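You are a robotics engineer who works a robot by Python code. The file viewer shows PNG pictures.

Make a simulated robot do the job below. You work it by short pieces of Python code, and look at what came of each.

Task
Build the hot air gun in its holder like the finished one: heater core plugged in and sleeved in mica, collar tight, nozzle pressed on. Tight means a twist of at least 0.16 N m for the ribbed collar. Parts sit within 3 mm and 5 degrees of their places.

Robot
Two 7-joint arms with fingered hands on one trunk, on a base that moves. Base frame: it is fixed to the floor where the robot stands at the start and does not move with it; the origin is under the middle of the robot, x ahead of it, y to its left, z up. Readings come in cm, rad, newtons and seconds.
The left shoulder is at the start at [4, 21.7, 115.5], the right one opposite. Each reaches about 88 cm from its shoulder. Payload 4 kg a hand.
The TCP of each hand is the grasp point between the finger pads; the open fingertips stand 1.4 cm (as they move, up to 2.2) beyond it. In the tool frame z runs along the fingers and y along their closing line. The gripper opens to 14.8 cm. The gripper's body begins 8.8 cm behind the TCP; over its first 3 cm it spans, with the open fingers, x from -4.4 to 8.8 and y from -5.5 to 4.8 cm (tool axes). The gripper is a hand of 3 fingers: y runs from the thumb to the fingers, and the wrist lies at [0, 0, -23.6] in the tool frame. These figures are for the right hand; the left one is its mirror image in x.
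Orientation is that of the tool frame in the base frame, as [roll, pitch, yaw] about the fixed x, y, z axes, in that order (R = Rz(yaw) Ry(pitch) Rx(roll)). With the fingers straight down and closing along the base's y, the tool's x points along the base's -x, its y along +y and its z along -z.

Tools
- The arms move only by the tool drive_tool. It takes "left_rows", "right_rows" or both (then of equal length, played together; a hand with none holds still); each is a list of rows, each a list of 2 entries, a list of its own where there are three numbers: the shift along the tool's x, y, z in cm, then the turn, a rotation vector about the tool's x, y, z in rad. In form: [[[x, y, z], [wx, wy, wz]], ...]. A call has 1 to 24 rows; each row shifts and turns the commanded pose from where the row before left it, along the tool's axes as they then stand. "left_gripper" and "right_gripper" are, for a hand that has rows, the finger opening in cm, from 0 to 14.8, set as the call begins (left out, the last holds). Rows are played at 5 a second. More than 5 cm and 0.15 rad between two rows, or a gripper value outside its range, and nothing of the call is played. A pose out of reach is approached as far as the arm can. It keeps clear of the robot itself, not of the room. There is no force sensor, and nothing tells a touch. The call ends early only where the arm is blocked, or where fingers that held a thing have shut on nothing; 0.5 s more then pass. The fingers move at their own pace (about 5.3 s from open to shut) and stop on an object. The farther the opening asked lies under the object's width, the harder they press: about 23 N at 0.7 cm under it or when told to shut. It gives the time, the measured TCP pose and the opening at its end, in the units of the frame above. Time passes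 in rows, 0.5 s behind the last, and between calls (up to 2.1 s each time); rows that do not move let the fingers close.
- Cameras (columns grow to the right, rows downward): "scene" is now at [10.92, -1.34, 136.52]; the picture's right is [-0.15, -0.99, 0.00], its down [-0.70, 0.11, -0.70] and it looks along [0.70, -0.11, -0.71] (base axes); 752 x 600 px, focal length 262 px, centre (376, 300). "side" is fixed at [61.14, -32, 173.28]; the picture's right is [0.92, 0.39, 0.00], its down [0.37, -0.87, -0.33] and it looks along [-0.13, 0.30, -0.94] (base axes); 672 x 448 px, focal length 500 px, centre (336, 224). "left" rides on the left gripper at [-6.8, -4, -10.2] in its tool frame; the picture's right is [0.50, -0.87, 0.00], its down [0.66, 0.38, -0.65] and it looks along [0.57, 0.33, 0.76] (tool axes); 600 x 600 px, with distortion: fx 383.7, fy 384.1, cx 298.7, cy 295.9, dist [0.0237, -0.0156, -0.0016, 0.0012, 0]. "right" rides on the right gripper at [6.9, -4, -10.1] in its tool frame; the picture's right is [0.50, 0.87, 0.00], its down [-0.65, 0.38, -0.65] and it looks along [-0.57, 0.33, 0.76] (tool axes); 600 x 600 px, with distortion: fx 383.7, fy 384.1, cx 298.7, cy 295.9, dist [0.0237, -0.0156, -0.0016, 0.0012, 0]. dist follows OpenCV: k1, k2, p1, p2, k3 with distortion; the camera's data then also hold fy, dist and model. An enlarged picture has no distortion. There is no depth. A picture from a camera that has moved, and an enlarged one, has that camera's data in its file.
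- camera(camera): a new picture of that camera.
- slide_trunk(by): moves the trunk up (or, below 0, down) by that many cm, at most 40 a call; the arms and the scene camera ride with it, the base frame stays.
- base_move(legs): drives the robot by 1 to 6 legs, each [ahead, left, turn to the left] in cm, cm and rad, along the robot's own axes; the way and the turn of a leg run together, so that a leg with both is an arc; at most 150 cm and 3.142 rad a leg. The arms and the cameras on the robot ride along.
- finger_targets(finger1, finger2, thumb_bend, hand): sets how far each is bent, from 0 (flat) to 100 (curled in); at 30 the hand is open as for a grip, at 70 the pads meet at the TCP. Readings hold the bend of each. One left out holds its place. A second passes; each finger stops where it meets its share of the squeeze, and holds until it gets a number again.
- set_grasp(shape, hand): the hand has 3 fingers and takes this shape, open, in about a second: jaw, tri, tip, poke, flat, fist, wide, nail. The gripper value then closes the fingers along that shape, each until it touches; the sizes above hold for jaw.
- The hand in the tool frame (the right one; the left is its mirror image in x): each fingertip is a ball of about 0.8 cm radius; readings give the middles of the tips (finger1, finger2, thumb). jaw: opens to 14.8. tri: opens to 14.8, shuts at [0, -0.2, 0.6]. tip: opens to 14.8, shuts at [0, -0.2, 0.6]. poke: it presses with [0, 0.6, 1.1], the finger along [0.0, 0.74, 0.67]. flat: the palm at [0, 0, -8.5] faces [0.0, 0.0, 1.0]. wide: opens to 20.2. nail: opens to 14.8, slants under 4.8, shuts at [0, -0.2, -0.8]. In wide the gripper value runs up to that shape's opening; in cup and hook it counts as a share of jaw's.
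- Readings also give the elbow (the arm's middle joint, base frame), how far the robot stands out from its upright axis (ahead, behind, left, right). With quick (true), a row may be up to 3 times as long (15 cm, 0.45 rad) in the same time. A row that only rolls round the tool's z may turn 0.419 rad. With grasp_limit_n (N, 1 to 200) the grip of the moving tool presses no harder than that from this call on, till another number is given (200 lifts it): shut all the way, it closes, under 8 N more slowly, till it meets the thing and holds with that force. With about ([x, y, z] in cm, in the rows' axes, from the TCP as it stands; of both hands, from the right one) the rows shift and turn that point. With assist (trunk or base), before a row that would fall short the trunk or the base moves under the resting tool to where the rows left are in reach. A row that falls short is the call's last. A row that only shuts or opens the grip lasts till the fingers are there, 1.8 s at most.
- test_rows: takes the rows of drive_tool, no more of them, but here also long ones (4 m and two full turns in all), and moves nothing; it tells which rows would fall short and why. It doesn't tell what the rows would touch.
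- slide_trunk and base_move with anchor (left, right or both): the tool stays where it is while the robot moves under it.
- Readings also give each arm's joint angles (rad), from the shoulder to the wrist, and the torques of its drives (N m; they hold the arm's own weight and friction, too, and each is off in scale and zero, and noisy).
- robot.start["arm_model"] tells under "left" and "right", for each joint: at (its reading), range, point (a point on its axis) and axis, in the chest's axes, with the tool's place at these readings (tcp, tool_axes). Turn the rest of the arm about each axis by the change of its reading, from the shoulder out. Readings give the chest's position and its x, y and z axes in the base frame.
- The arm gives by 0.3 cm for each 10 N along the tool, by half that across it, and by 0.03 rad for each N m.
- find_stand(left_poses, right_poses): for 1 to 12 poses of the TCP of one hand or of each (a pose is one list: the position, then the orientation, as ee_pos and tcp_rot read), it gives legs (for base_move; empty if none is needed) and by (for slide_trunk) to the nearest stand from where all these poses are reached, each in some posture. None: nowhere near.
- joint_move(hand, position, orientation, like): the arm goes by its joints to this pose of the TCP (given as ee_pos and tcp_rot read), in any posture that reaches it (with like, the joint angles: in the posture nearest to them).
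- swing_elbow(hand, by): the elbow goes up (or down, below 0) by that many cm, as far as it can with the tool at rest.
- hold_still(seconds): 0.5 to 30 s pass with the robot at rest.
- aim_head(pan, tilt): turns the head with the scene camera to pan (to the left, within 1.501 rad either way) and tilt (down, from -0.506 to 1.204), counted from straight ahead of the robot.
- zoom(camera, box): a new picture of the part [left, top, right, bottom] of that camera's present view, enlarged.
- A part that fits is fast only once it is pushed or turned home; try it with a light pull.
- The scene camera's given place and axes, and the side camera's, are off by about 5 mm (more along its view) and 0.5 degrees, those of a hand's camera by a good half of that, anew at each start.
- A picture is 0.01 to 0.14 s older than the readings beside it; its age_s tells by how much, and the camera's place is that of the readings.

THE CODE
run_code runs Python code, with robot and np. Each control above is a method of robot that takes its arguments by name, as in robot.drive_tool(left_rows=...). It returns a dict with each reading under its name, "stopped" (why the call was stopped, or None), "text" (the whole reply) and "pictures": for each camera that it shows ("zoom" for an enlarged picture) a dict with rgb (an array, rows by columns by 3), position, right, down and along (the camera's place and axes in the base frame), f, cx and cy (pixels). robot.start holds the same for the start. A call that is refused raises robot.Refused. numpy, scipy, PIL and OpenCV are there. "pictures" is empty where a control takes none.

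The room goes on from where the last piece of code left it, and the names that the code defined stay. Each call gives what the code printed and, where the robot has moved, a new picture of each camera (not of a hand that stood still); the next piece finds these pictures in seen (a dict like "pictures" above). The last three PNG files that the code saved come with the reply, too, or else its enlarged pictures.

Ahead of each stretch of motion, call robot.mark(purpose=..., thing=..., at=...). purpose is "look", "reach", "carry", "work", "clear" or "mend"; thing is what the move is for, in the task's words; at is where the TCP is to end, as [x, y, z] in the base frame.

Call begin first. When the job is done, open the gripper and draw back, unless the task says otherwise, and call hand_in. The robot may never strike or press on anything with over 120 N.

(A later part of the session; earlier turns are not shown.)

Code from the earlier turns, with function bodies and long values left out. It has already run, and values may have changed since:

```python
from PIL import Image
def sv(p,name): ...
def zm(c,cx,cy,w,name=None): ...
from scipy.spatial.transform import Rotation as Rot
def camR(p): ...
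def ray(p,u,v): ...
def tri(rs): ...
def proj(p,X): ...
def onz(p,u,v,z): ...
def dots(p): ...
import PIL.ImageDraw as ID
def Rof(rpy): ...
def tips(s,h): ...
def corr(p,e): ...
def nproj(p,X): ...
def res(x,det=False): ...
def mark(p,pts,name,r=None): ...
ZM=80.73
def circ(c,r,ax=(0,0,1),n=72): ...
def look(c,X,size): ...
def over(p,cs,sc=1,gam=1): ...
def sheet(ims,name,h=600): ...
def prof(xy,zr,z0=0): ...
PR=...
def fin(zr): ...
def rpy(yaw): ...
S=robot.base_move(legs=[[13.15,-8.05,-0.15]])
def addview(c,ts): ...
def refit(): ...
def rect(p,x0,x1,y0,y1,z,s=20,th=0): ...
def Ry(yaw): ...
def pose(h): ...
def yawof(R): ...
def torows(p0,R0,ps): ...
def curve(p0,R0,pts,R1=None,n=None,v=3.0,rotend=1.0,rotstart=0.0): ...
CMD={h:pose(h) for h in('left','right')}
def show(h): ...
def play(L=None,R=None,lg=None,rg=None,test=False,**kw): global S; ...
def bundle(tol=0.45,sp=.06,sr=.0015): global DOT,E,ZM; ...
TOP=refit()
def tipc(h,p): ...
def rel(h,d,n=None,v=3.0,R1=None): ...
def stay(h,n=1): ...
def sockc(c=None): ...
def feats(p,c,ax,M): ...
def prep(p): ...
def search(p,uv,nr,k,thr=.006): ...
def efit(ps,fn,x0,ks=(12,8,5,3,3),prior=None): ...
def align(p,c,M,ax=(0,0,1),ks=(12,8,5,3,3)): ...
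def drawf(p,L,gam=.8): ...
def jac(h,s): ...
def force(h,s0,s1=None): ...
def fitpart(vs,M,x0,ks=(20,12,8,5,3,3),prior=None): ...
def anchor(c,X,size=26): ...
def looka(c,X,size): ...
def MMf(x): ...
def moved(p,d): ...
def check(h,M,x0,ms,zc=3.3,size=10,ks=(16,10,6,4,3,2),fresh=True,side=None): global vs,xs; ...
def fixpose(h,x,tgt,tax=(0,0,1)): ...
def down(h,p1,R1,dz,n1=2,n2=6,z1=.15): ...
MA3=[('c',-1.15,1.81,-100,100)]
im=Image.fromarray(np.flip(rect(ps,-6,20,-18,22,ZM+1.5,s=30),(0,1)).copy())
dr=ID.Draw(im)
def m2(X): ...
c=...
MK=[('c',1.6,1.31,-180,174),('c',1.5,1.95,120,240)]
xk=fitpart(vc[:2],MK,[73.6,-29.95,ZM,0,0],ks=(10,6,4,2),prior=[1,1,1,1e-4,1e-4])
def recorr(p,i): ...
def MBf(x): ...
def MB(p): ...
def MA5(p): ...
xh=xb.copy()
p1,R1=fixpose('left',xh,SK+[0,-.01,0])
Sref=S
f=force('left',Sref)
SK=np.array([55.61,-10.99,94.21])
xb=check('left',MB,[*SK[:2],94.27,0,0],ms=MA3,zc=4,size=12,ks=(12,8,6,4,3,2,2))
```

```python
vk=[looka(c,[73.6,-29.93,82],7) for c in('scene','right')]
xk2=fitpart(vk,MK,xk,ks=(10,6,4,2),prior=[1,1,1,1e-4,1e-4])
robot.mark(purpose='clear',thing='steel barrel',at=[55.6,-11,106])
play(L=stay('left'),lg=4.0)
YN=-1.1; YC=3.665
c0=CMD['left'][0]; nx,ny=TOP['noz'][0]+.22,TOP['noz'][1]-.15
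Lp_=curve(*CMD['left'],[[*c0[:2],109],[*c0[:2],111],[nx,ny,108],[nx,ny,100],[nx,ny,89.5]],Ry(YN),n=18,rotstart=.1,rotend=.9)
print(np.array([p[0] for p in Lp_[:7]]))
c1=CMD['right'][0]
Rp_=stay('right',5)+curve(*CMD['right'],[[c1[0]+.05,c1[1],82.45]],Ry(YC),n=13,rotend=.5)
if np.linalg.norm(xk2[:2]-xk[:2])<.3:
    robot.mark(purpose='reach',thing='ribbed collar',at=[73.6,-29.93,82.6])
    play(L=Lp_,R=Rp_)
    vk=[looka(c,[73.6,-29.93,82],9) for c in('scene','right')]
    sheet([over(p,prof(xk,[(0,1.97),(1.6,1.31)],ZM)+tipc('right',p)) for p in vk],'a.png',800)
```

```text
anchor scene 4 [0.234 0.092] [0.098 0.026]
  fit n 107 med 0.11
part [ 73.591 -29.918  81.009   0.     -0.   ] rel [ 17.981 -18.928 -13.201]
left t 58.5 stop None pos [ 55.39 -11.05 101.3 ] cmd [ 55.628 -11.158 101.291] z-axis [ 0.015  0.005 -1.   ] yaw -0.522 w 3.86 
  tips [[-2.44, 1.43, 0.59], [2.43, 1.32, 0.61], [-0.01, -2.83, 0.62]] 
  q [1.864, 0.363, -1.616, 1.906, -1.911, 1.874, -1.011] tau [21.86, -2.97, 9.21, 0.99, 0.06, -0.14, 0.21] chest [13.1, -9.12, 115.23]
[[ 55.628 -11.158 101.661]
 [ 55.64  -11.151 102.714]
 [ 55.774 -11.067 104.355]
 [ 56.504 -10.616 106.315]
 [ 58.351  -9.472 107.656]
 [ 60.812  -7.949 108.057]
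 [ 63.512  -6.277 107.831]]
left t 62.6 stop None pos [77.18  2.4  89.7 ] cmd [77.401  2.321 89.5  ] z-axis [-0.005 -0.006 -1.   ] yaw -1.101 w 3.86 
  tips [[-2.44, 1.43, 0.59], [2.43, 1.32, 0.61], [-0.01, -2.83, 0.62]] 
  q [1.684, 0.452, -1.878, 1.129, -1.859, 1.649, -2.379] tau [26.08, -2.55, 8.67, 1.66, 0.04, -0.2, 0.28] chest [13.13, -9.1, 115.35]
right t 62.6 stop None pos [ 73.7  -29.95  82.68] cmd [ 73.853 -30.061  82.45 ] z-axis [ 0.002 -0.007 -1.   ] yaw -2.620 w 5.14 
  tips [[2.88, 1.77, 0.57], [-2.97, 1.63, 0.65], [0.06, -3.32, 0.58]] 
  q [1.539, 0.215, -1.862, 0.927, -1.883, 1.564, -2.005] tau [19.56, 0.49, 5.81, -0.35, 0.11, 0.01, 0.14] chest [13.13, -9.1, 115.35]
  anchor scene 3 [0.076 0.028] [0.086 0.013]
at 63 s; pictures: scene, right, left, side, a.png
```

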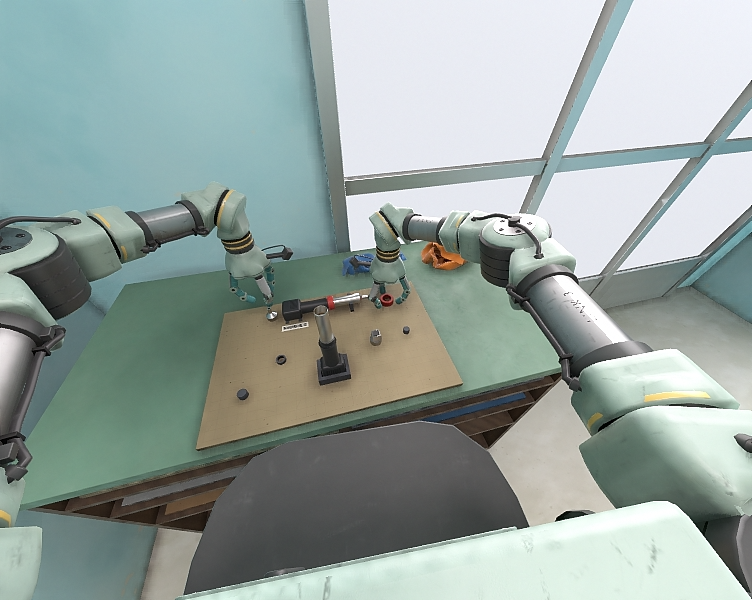

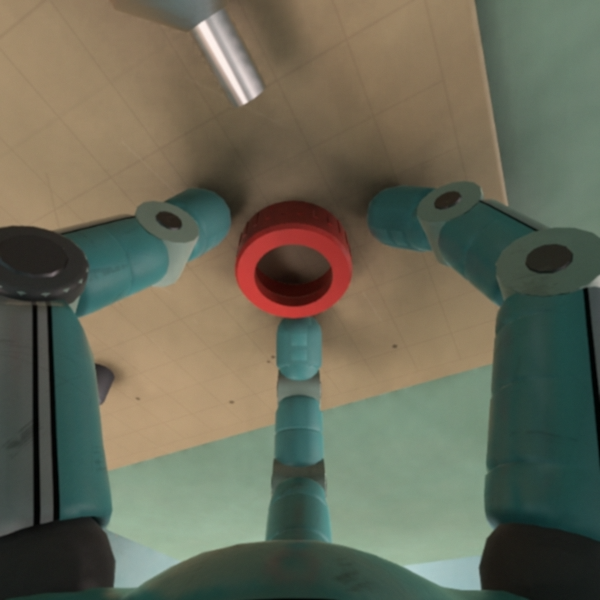

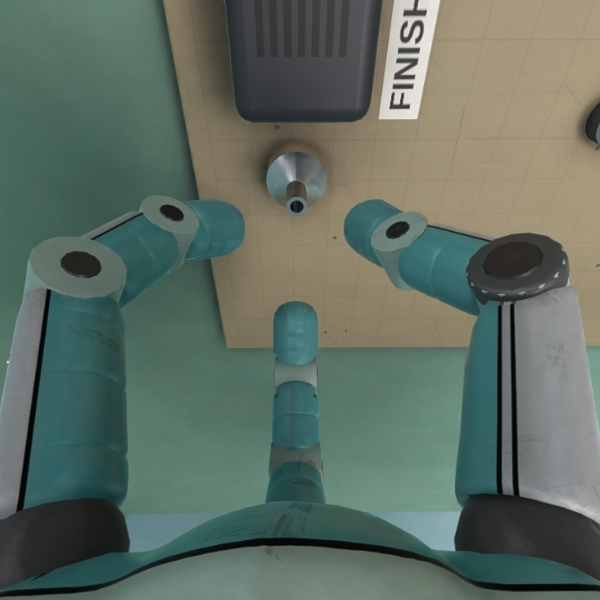

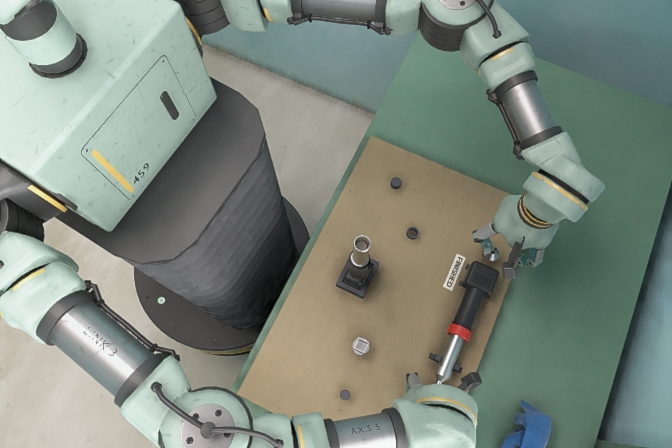

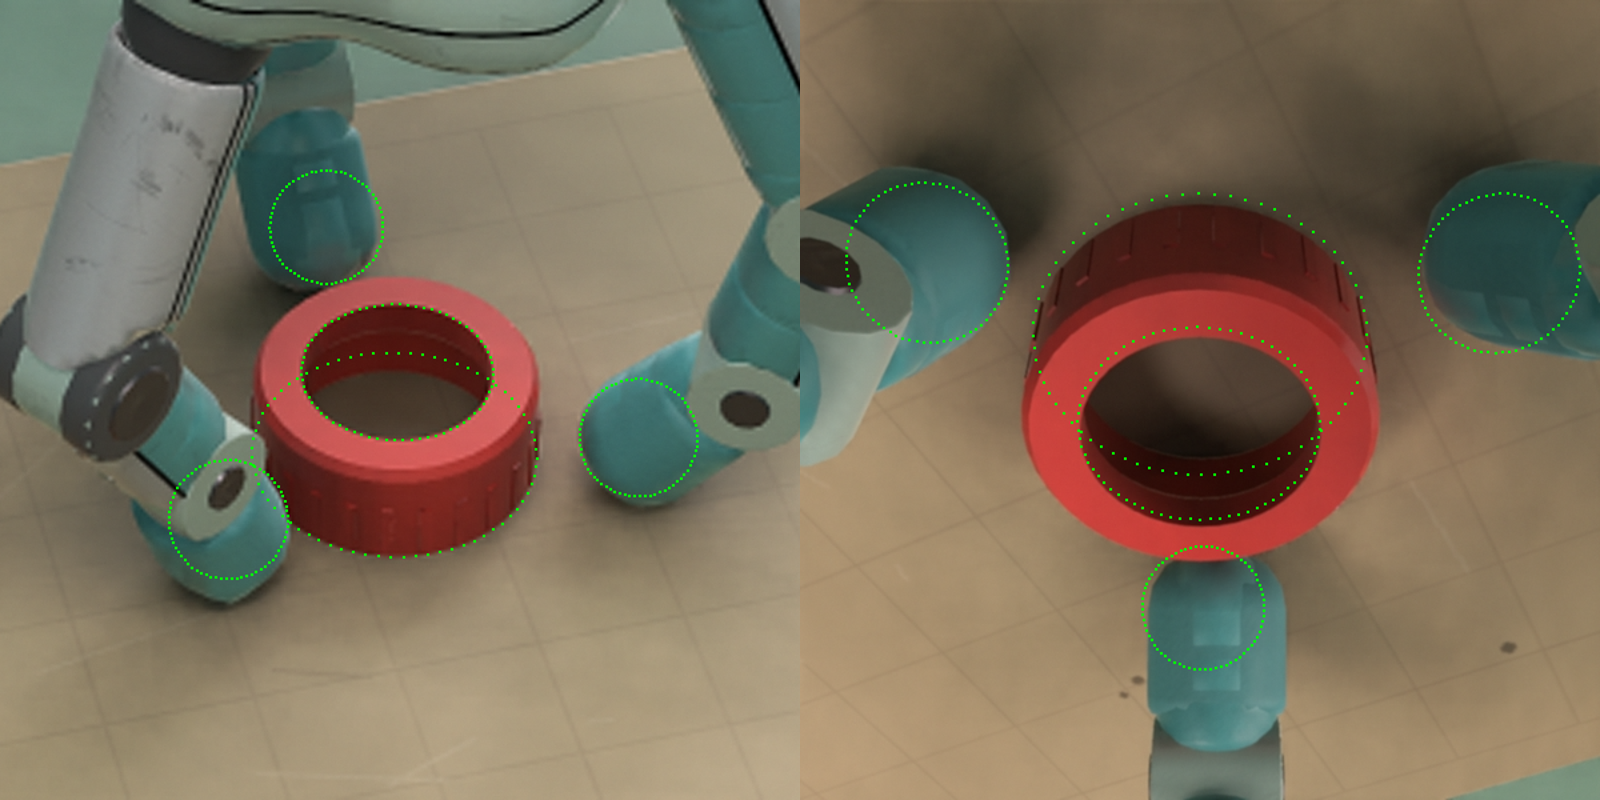

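```python
play(R=rel('right',[-.17,.04,0],n=2),rg=4.4)
play(R=stay('right'),rg=0,grasp_limit_n=15)
vk=[looka(c,[73.6,-29.93,82],9) for c in('scene','right')]
MK=[('c',1.6,1.31,-180,174),('c',1.6,1.84,-180,174),('c',0,1.95,-40,40)]
xk2=fitpart(vk,MK,xk,ks=(10,6,4,2))
sheet([drawf(p,[(xk2[:3],[xk2[3],xk2[4],1],MK)]) for p in vk],'b.png',800)
vs=[looka(c,SK+[0,0,3.6],11) for c in('scene','side')]
MB2=[('c',.197,1.446,-105,105),('s',1,7.5,1.258),('c',8.02,1.121,-180,174)]
xb=fitpart(vs,MB2,[55.65,-11.06,94.25,0,0],ks=(6,4,3,2)); xa=fitpart(vs,MA3,[*SK,0,0],ks=(8,5,3,2),prior=[1,1,1,1e-4,1e-4])
sheet([drawf(p,[(xa[:3],[xa[3],xa[4],1],MA3),(xb[:3],[xb[3],xb[4],1],MB2)]) for p in vs],'a.png',800)
```

```text
right t 63.7 stop None pos [ 73.5  -29.85  82.7 ] cmd [ 73.683 -30.021  82.45 ] z-axis [ 0.003 -0.006 -1.   ] yaw -2.620 w 4.4 
  tips [[2.59, 1.55, 0.59], [-2.53, 1.56, 0.6], [0.06, -2.99, 0.59]] 
  q [1.539, 0.22, -1.861, 0.937, -1.885, 1.56, -1.997] tau [19.66, 0.03, 5.61, -0.65, 0.15, 0.12, 0.13] chest [13.12, -9.1, 115.35]
right t 64.7 stop None pos [ 73.53 -29.93  82.6 ] cmd [ 73.683 -30.021  82.45 ] z-axis [ 0.002 -0.007 -1.   ] yaw -2.620 w 3.61 
  tips [[2.15, 1.17, 0.54], [-1.9, 1.18, 0.52], [-0.01, -2.39, 0.49]] 
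  q [1.539, 0.22, -1.862, 0.937, -1.885, 1.56, -1.997] tau [20.02, 0.59, 6.24, -0.46, 0.07, -0.09, 0.17] chest [13.14, -9.1, 115.35]
  anchor scene 3 [0.117 0.313] [0.115 0.012]
  fit n 166 med 0.42
part [ 73.596 -29.893  81.155   0.005   0.001] rel [ 17.986 -18.903 -13.055]
  anchor scene 5 [-0.21   0.383] [0.045 0.075]
  fit n 250 med 0.09
part [ 55.696 -11.079  94.257   0.     -0.   ] rel [ 0.086 -0.089  0.047]
  fit n 71 med 0.02
part [ 55.605 -10.996  94.209  -0.      0.   ] rel [-0.005 -0.006 -0.001]
at 65 s; pictures: scene, right, side, b.png, a.png
```

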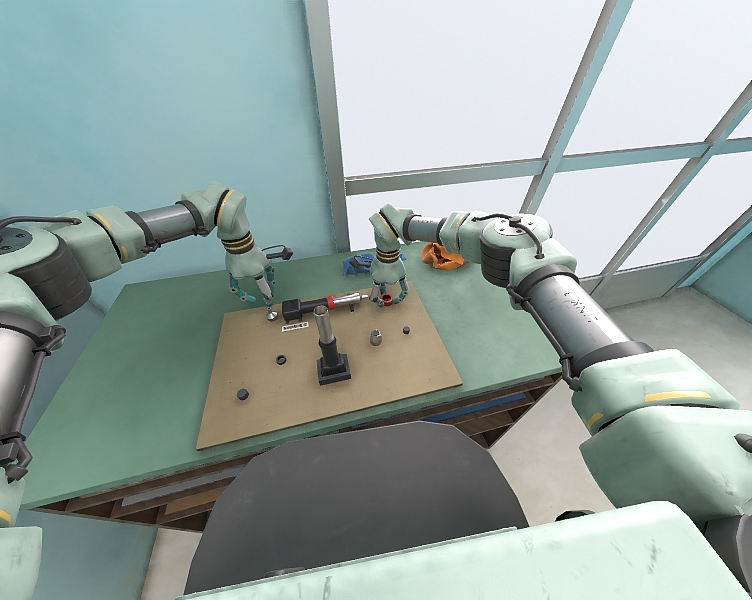

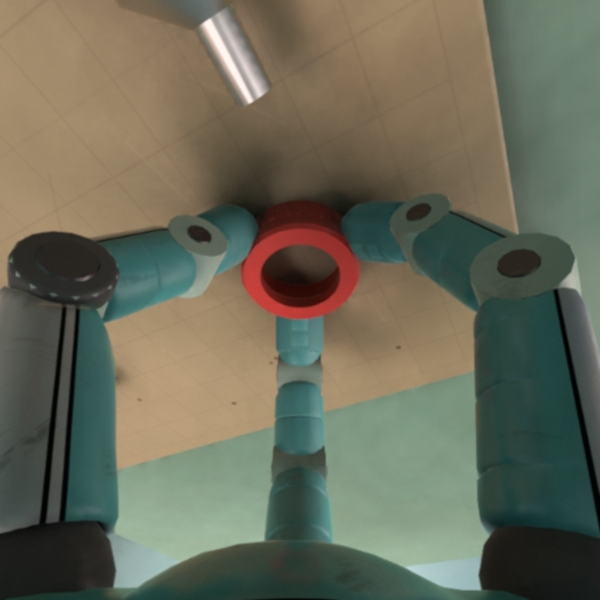

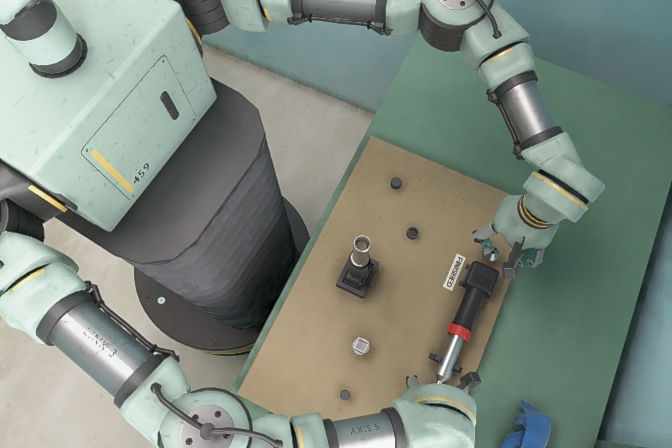

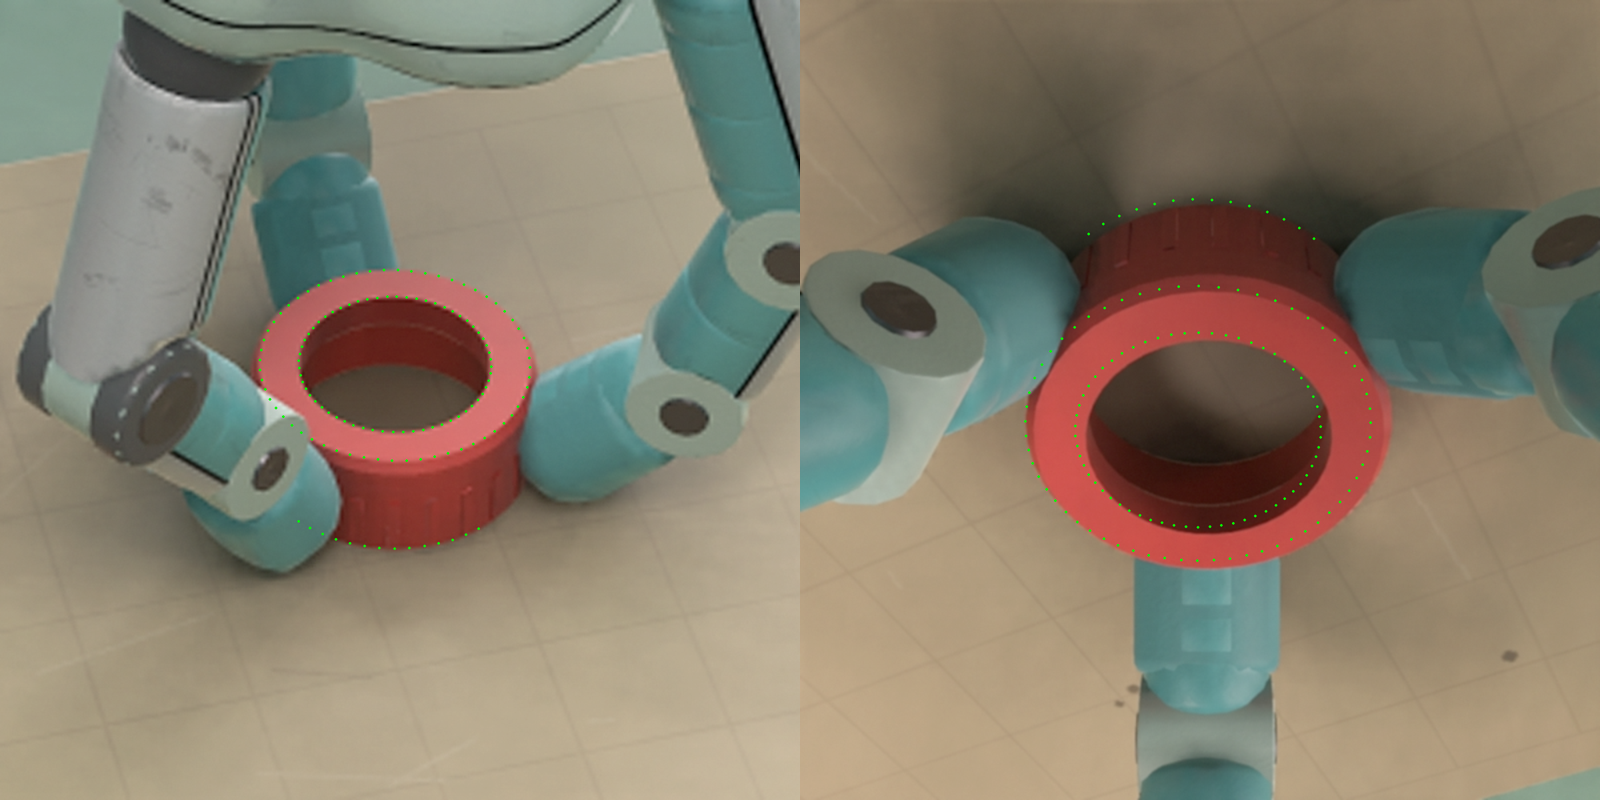

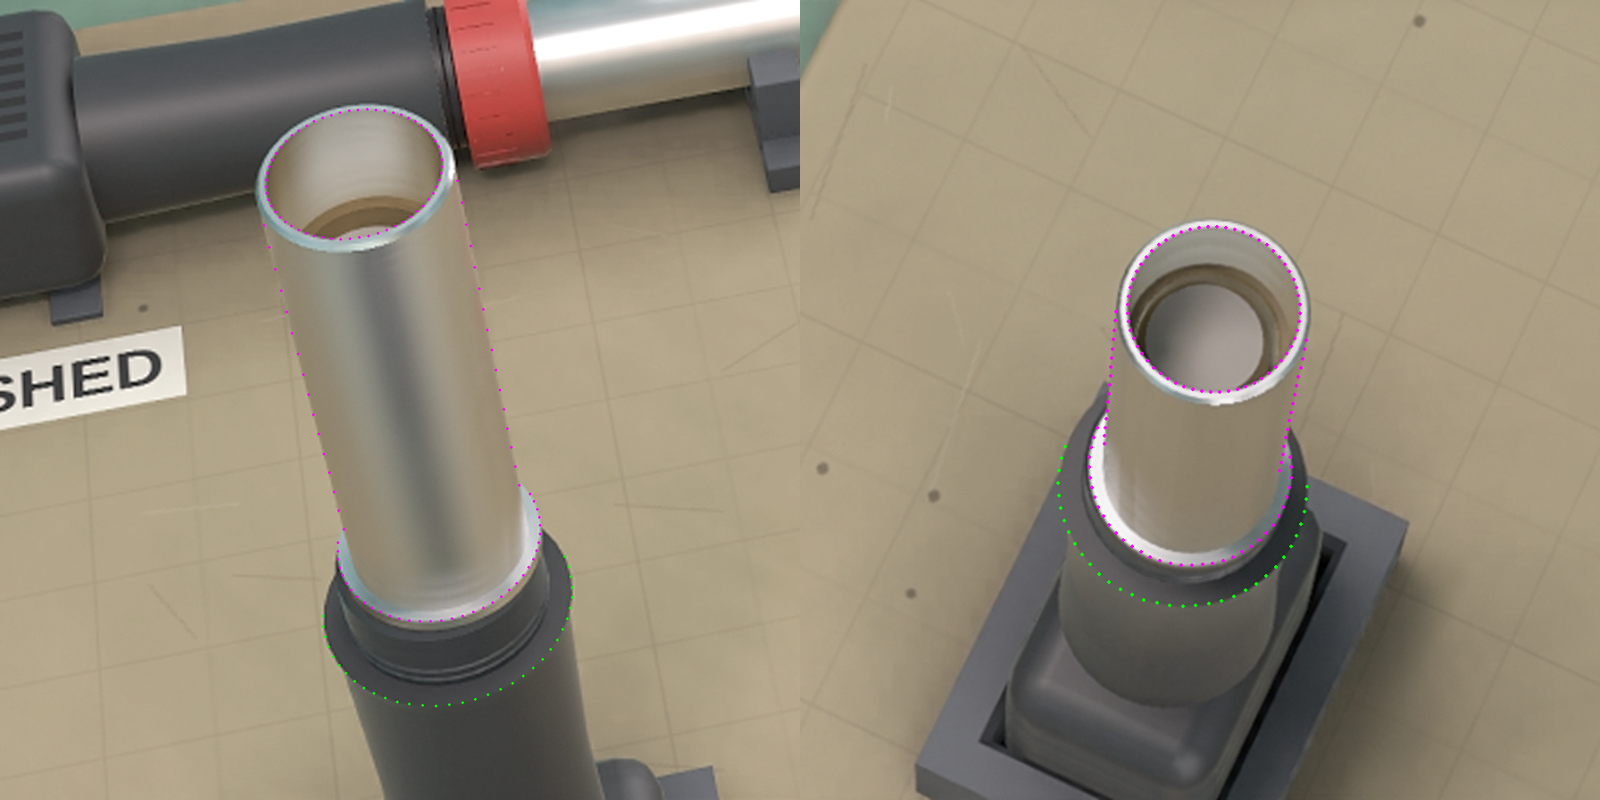

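```python
robot.mark(purpose='carry',thing='ribbed collar',at=[55.6,-11,95.3])
c0=CMD['right'][0]; BX=xb[:3].copy(); SKH=SK.copy()
Rp_=curve(*CMD['right'],[[*c0[:2],96],[c0[0]-2,c0[1]+2,109],[55.87,-11.22,110],[55.87,-11.22,104.1]],n=18)
print(np.array([p[0] for p in Rp_[9:]]))
play(R=Rp_)
SK=BX.copy()
MB3=[('c',.197,1.446,-100,100),('s',1,6,1.258)]
xk=check('right',MK,[*SK[:2],102.8,0,0],ms=MB3,zc=5.5,size=12)
```

```text
[[ 66.985 -22.992 104.376]
 [ 64.815 -20.7   105.883]
 [ 62.621 -18.378 106.791]
 [ 60.539 -16.173 107.148]
 [ 58.691 -14.214 107.007]
 [ 57.203 -12.635 106.414]
 [ 56.236 -11.609 105.449]
 [ 55.896 -11.248 104.483]
 [ 55.87  -11.22  104.1  ]]
right t 68.8 stop None pos [ 55.46 -10.95 104.4 ] cmd [ 55.87 -11.22 104.1 ] z-axis [ 0.001 -0.    -1.   ] yaw -2.617 w 3.58 
  tips [[2.15, 1.17, 0.54], [-2.12, 1.05, 0.53], [-0.01, -2.39, 0.49]] 
  q [1.936, 0.129, -1.623, 1.682, -1.805, 1.848, -1.29] tau [15.46, 2.07, 7.61, -1.45, 0.02, -0.13, 0.18] chest [13.07, -9.05, 115.31]
  anchor scene 6 [-0.158  0.237] [0.045 0.028]
  fit n 404 med 0.46
part [ 55.52  -10.915 102.825  -0.007   0.012] rel [-0.185  0.161  8.565] 
 gun [ 0.01   0.003  0.002 -0.001  0.001] cam [-0.062 -0.109  0.033  0.     0.001  0.001]
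at 69 s; pictures: scene, right, side, a.png
```

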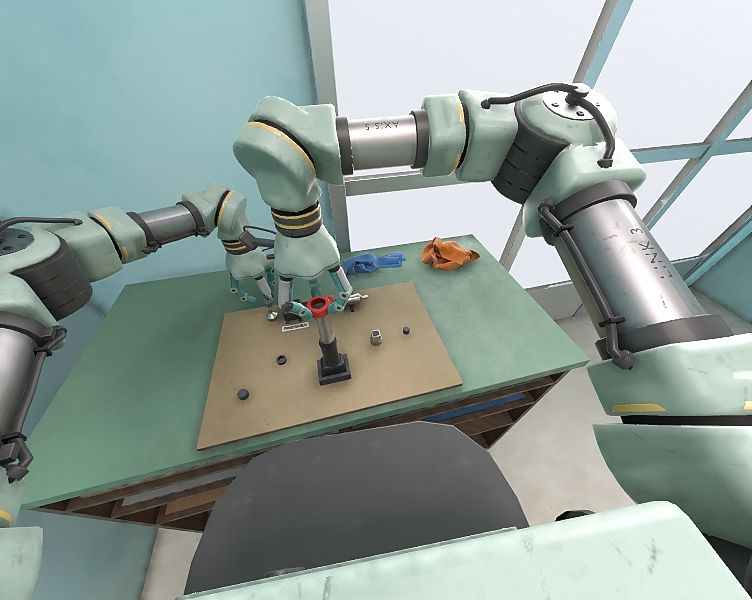

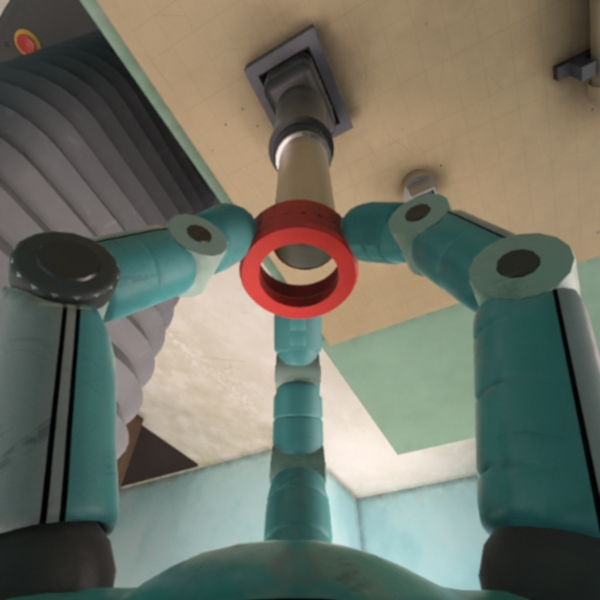

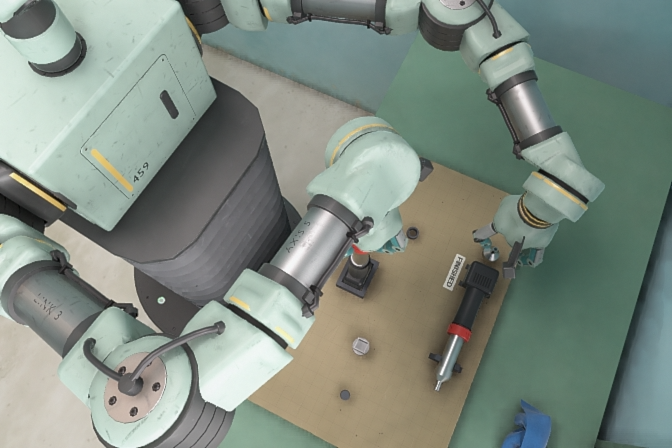

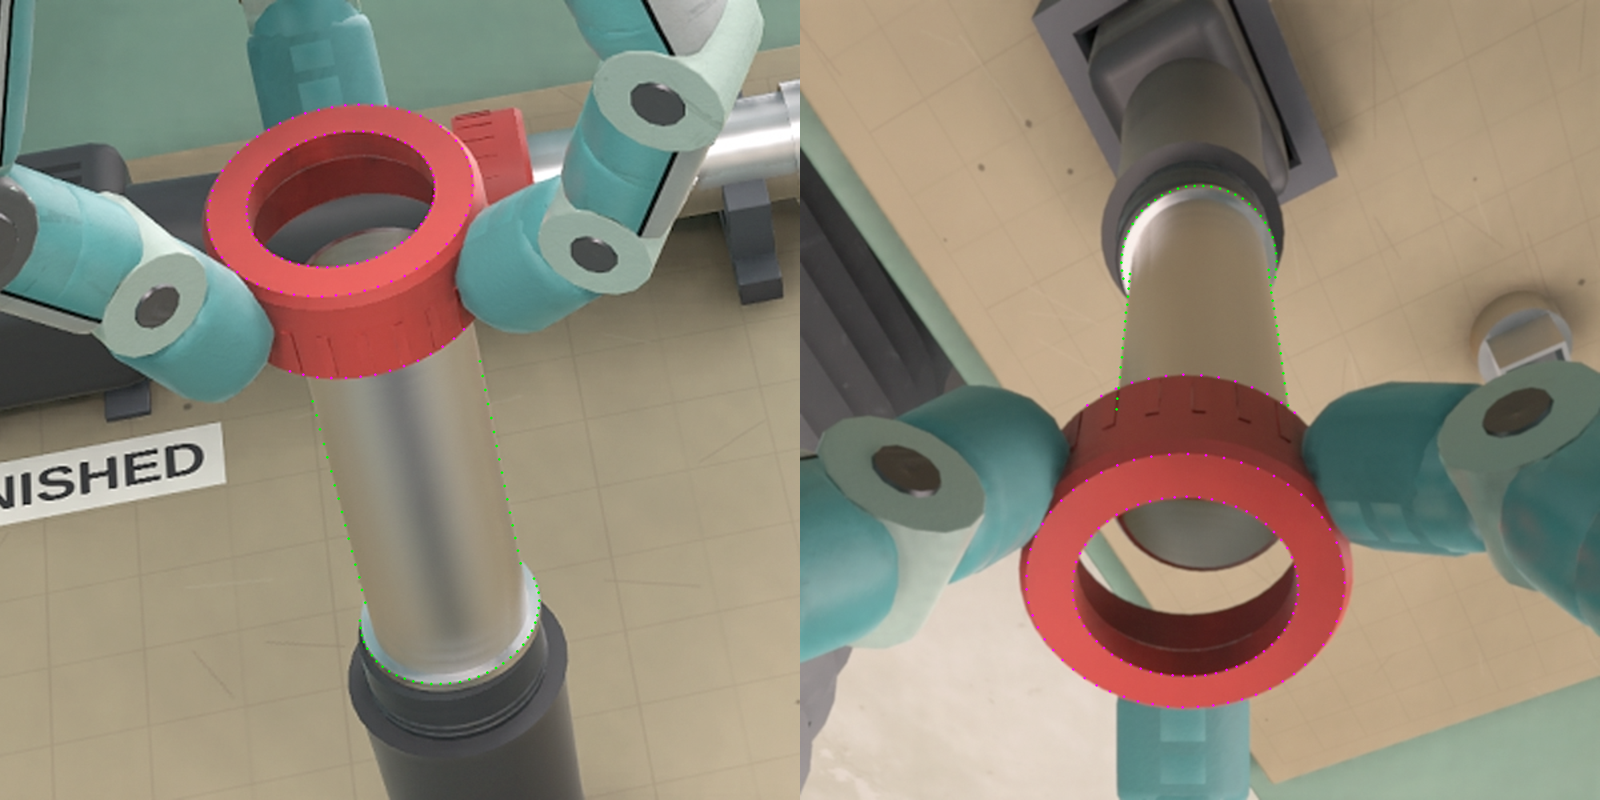

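```python
xh=xk.copy(); xh[3:]*=.6
p1,R1=fixpose('right',xh,SK); print(p1-CMD['right'][0])
play(R=down('right',p1,R1,1.2,2,4,.2)); Sref=S
MB3=[('c',.197,1.446,-100,100),('s',1,4.5,1.258)]
xk=check('right',MK,[*SK[:2],101.62,0,0],ms=MB3,zc=5,size=12)
```

```text
[ 0.182 -0.175 -0.   ]
right t 70.3 stop None pos [ 55.84 -11.18 103.05] cmd [ 56.052 -11.395 102.9  ] z-axis [ 0.003  0.001 -1.   ] yaw -2.619 w 3.55 
  tips [[2.15, 1.17, 0.54], [-2.11, 1.12, 0.45], [-0.01, -2.39, 0.49]] 
  q [1.915, 0.133, -1.635, 1.686, -1.819, 1.831, -1.283] tau [15.52, 1.22, 7.13, -1.76, 0.03, -0.12, 0.11] chest [13.07, -9.05, 115.31]
  anchor scene 6 [-0.203  0.248] [0.045 0.035]
  fit n 402 med 0.45
part [ 55.869 -11.09  101.685  -0.01   -0.003] rel [ 0.178 -0.022  7.427] 
 gun [-0.004  0.011  0.    -0.001  0.003] cam [-0.159 -0.106 -0.112 -0.     0.002  0.002]
at 70 s; pictures: scene, right, side, a.png
```

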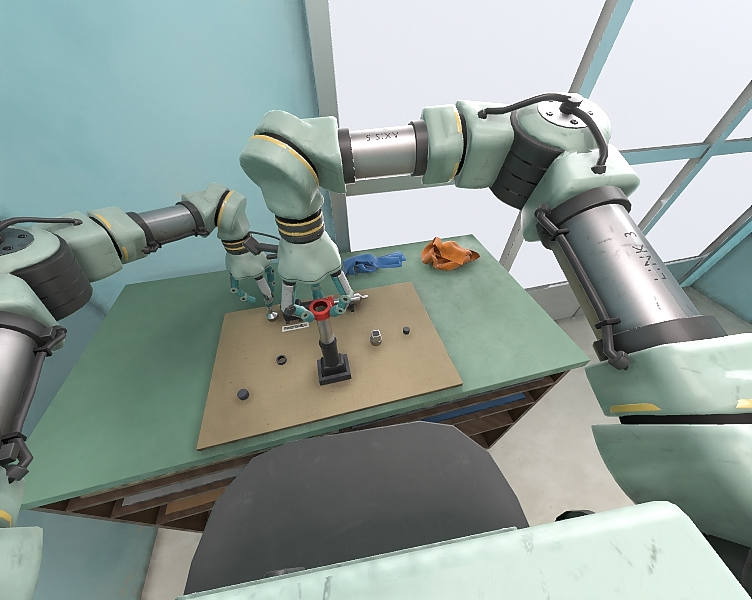

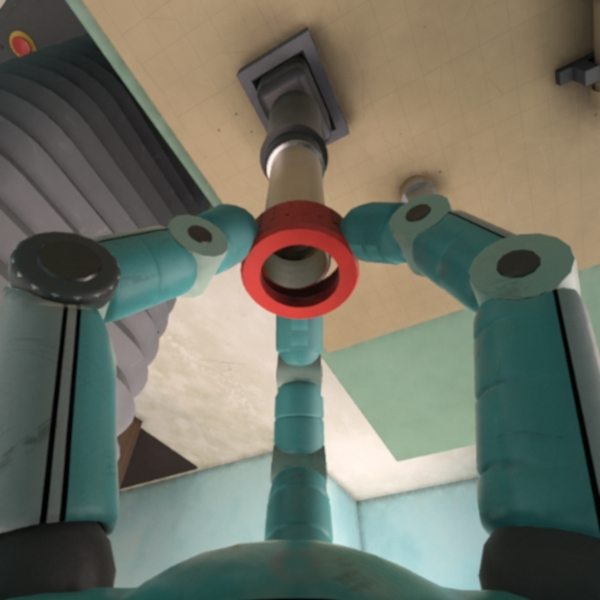

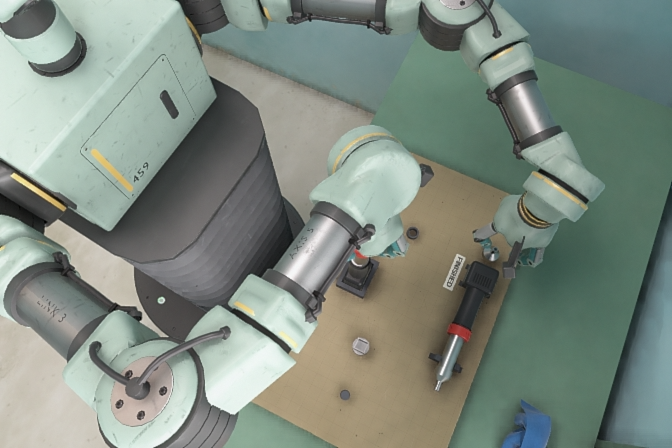

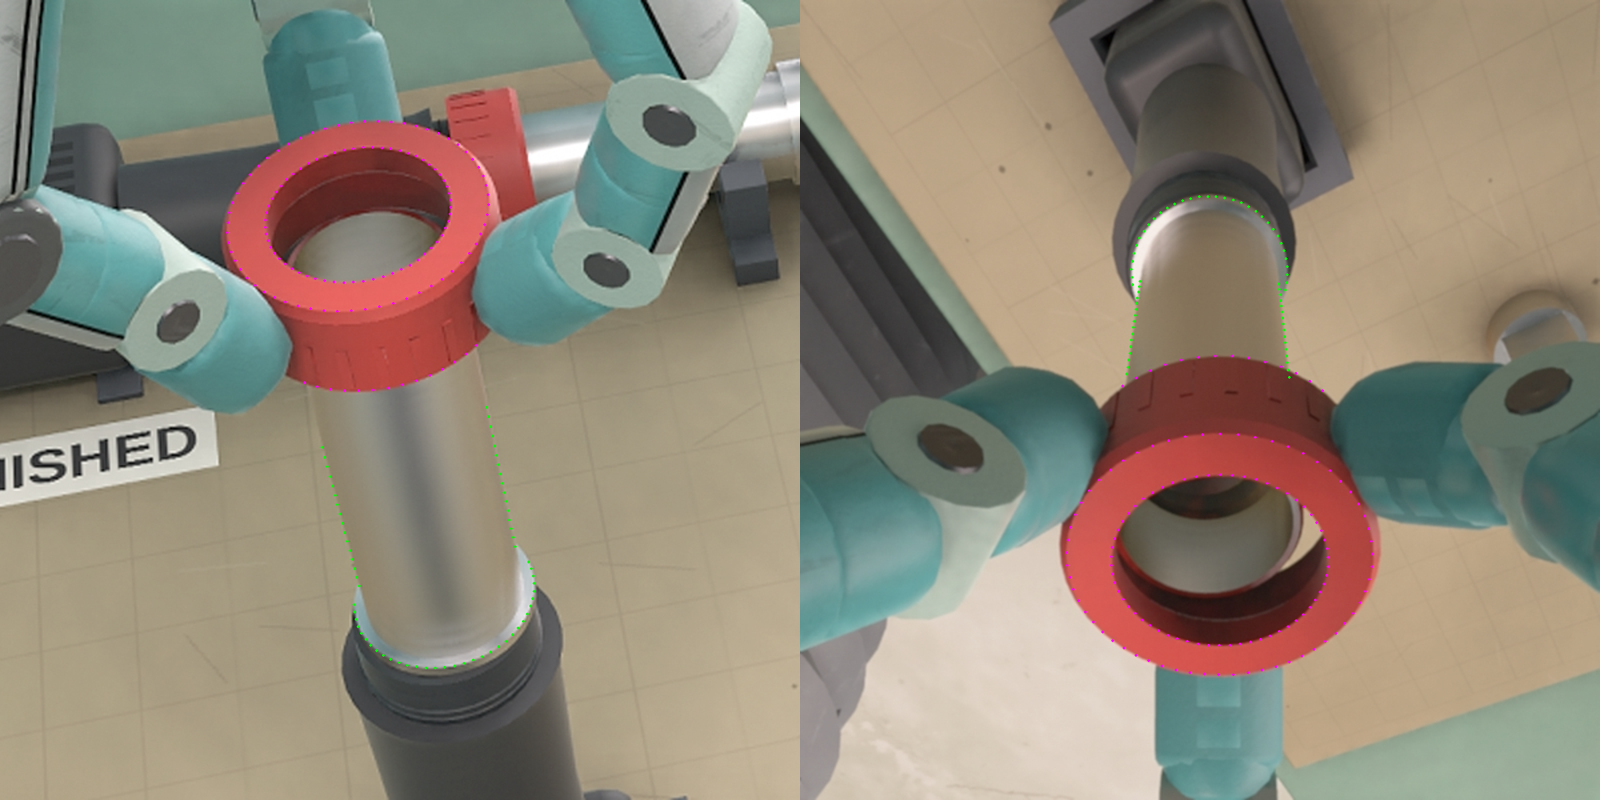

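```python
p1=CMD['right'][0]+[-.14,.025,0]
play(R=down('right',p1,CMD['right'][1],.95,2,4,.2)); print(force('right',Sref))
MB3=[('c',.197,1.446,-100,100),('s',1,3.5,1.258)]
xk=check('right',MK,[*SK[:2],100.74,0,0],ms=MB3,zc=4.5,size=12)
```

```text
right t 71.7 stop None pos [ 55.59 -11.21 102.13] cmd [ 55.912 -11.37  101.95 ] z-axis [ 0.002  0.002 -1.   ] yaw -2.619 w 3.55 
  tips [[2.15, 1.17, 0.54], [-2.11, 1.12, 0.45], [-0.01, -2.39, 0.49]] 
  q [1.899, 0.133, -1.642, 1.7, -1.829, 1.815, -1.264] tau [15.48, 0.99, 7.28, -1.22, 0.01, -0.1, 0.15] chest [13.07, -9.05, 115.31]
[ 0.126 -0.05   0.191]
  anchor scene 7 [-0.22  0.18] [0.055 0.05 ]
  fit n 398 med 0.47
part [ 55.719 -11.05  100.769  -0.009   0.001] rel [0.031 0.028 6.51 ] 
 gun [-0.008  0.001  0.001 -0.001  0.005] cam [-0.222 -0.104  0.055  0.     0.001  0.001]
at 72 s; pictures: scene, right, side, a.png
```

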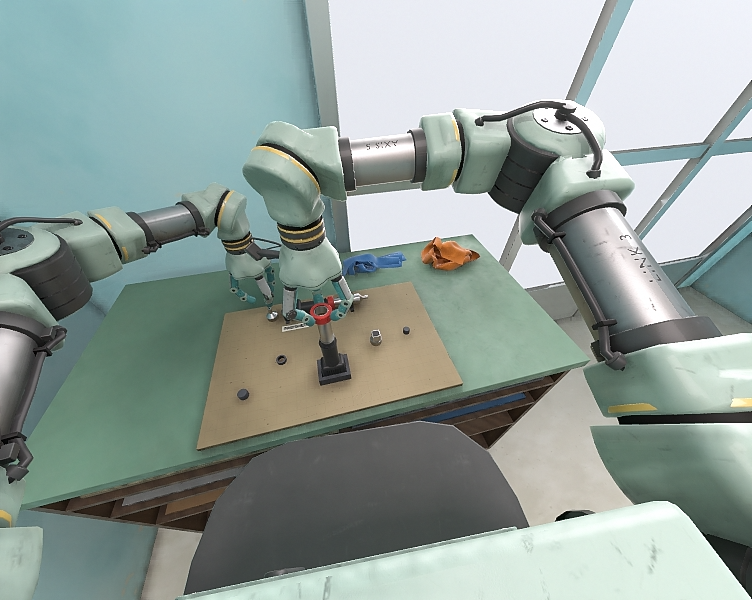

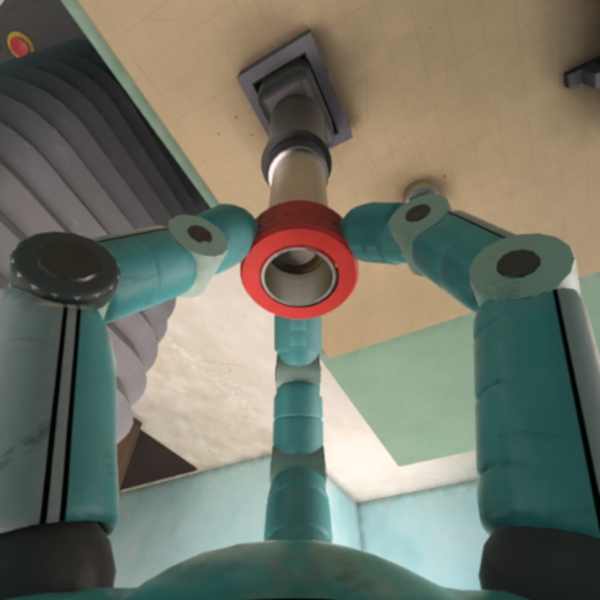

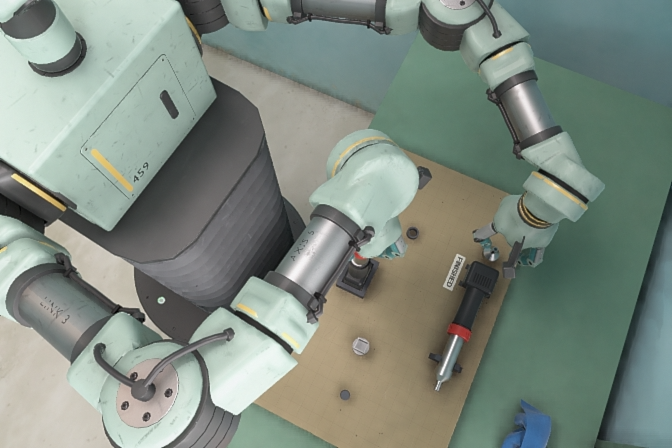

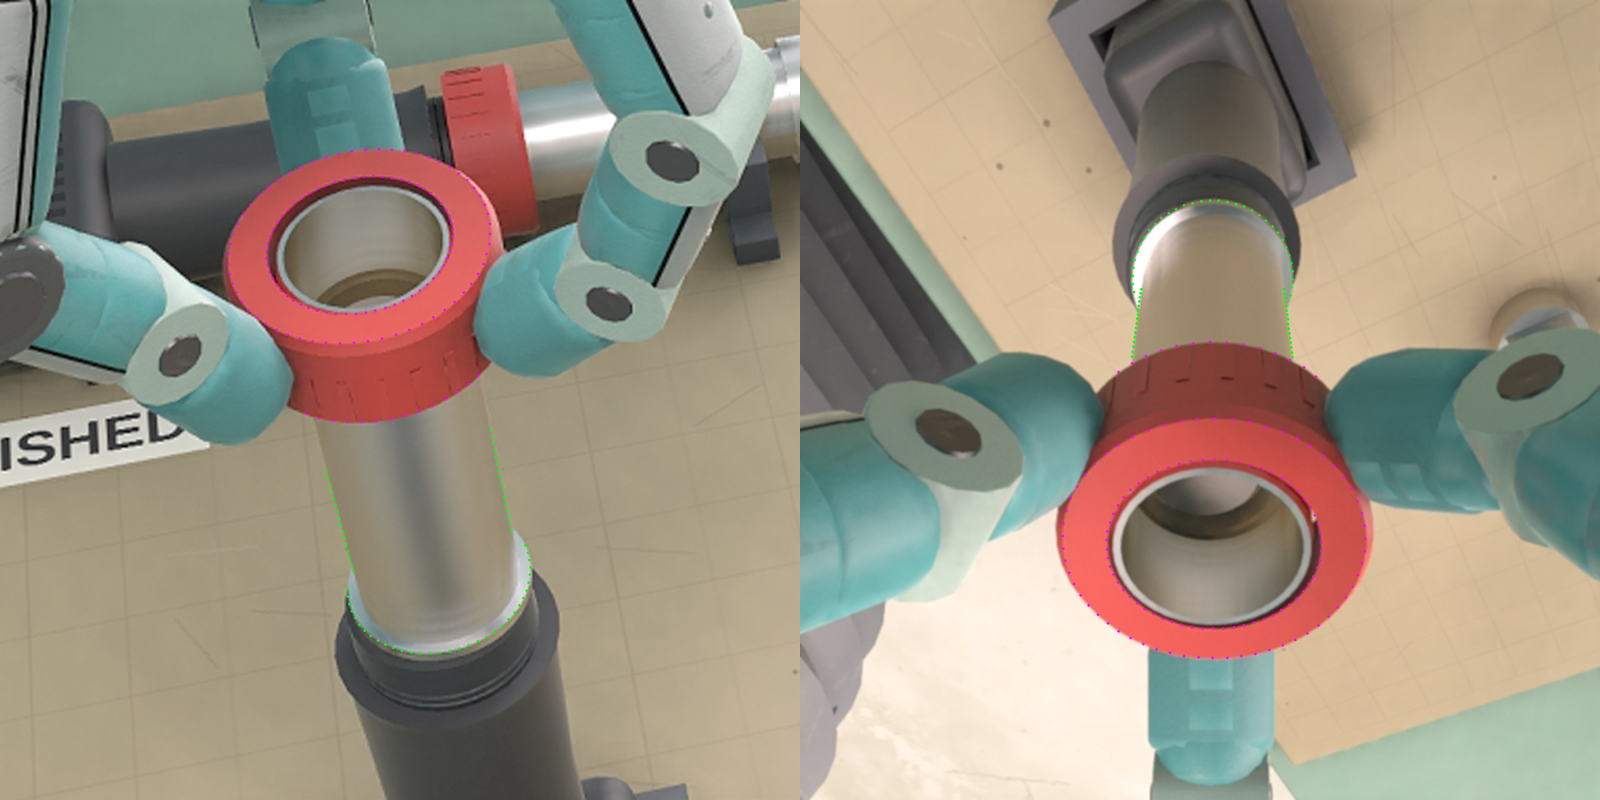

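```python
def Rz(a): return Rot.from_rotvec([0,0,a]).as_matrix()
def spin(h,ang,d=(0,0,0),n=None,rate=.3,ease=True):
    p0,R0=CMD[h]; n=n or int(np.ceil(abs(ang)/rate))+1
    w=np.ones(n)
    if ease and n>2: w[0]=w[-1]=.5
    u=np.cumsum(w)/w.sum()
    return [(p0+np.array(d)*t,R0@Rz(-ang*t)) for t in u]   # ang>0: counter-clockwise from above
Rp_=spin('right',1.5,[-.10,.05,-6.0],n=11)
play(R=Rp_,test=True)
play(R=Rp_); print(force('right',Sref))
SK=np.array([55.605,-10.996,94.21])
MK2=[('c',1.6,1.84,-100,100),('c',0,1.95,-35,35)]
xk=check('right',MK2,[*SK[:2],94.77,0,0],ms=[('c',-1.15,1.81,-40,40),('s',-6,-3,1.72)],zc=2,size=11)
```

```text
every row is in reach
right fingertips at the last pose, as now bent (base frame): [[55.7, -8.7, 95.7], [57.5, -12.5, 95.7], [53.4, -12.1, 95.7]]
right t 74.4 stop None pos [ 55.5  -11.09  96.08] cmd [ 55.812 -11.32   95.95 ] z-axis [-0.005  0.003 -1.   ] yaw -1.124 w 3.54 
  tips [[2.15, 1.17, 0.54], [-2.11, 1.12, 0.45], [-0.01, -2.39, 0.49]] 
  q [1.852, 0.124, -1.777, 1.745, -1.803, 1.621, -2.655] tau [15.59, 1.65, 7.2, -0.88, 0.15, -0.03, 0.11] chest [13.07, -9.05, 115.31]
[ 0.737  0.125 -0.037]
  anchor scene 6 [-0.191  0.289] [0.043 0.035]
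  fit n 155 med 0.41
part [ 55.484 -10.956  94.903  -0.08    0.064] rel [-0.123 -0.03   0.694] 
 gun [ 0.002  0.07  -0.001 -0.071  0.028] cam [-0.096 -0.133  0.003  0.     0.022  0.   ]
at 74 s; pictures: scene, right, side, a.png
```

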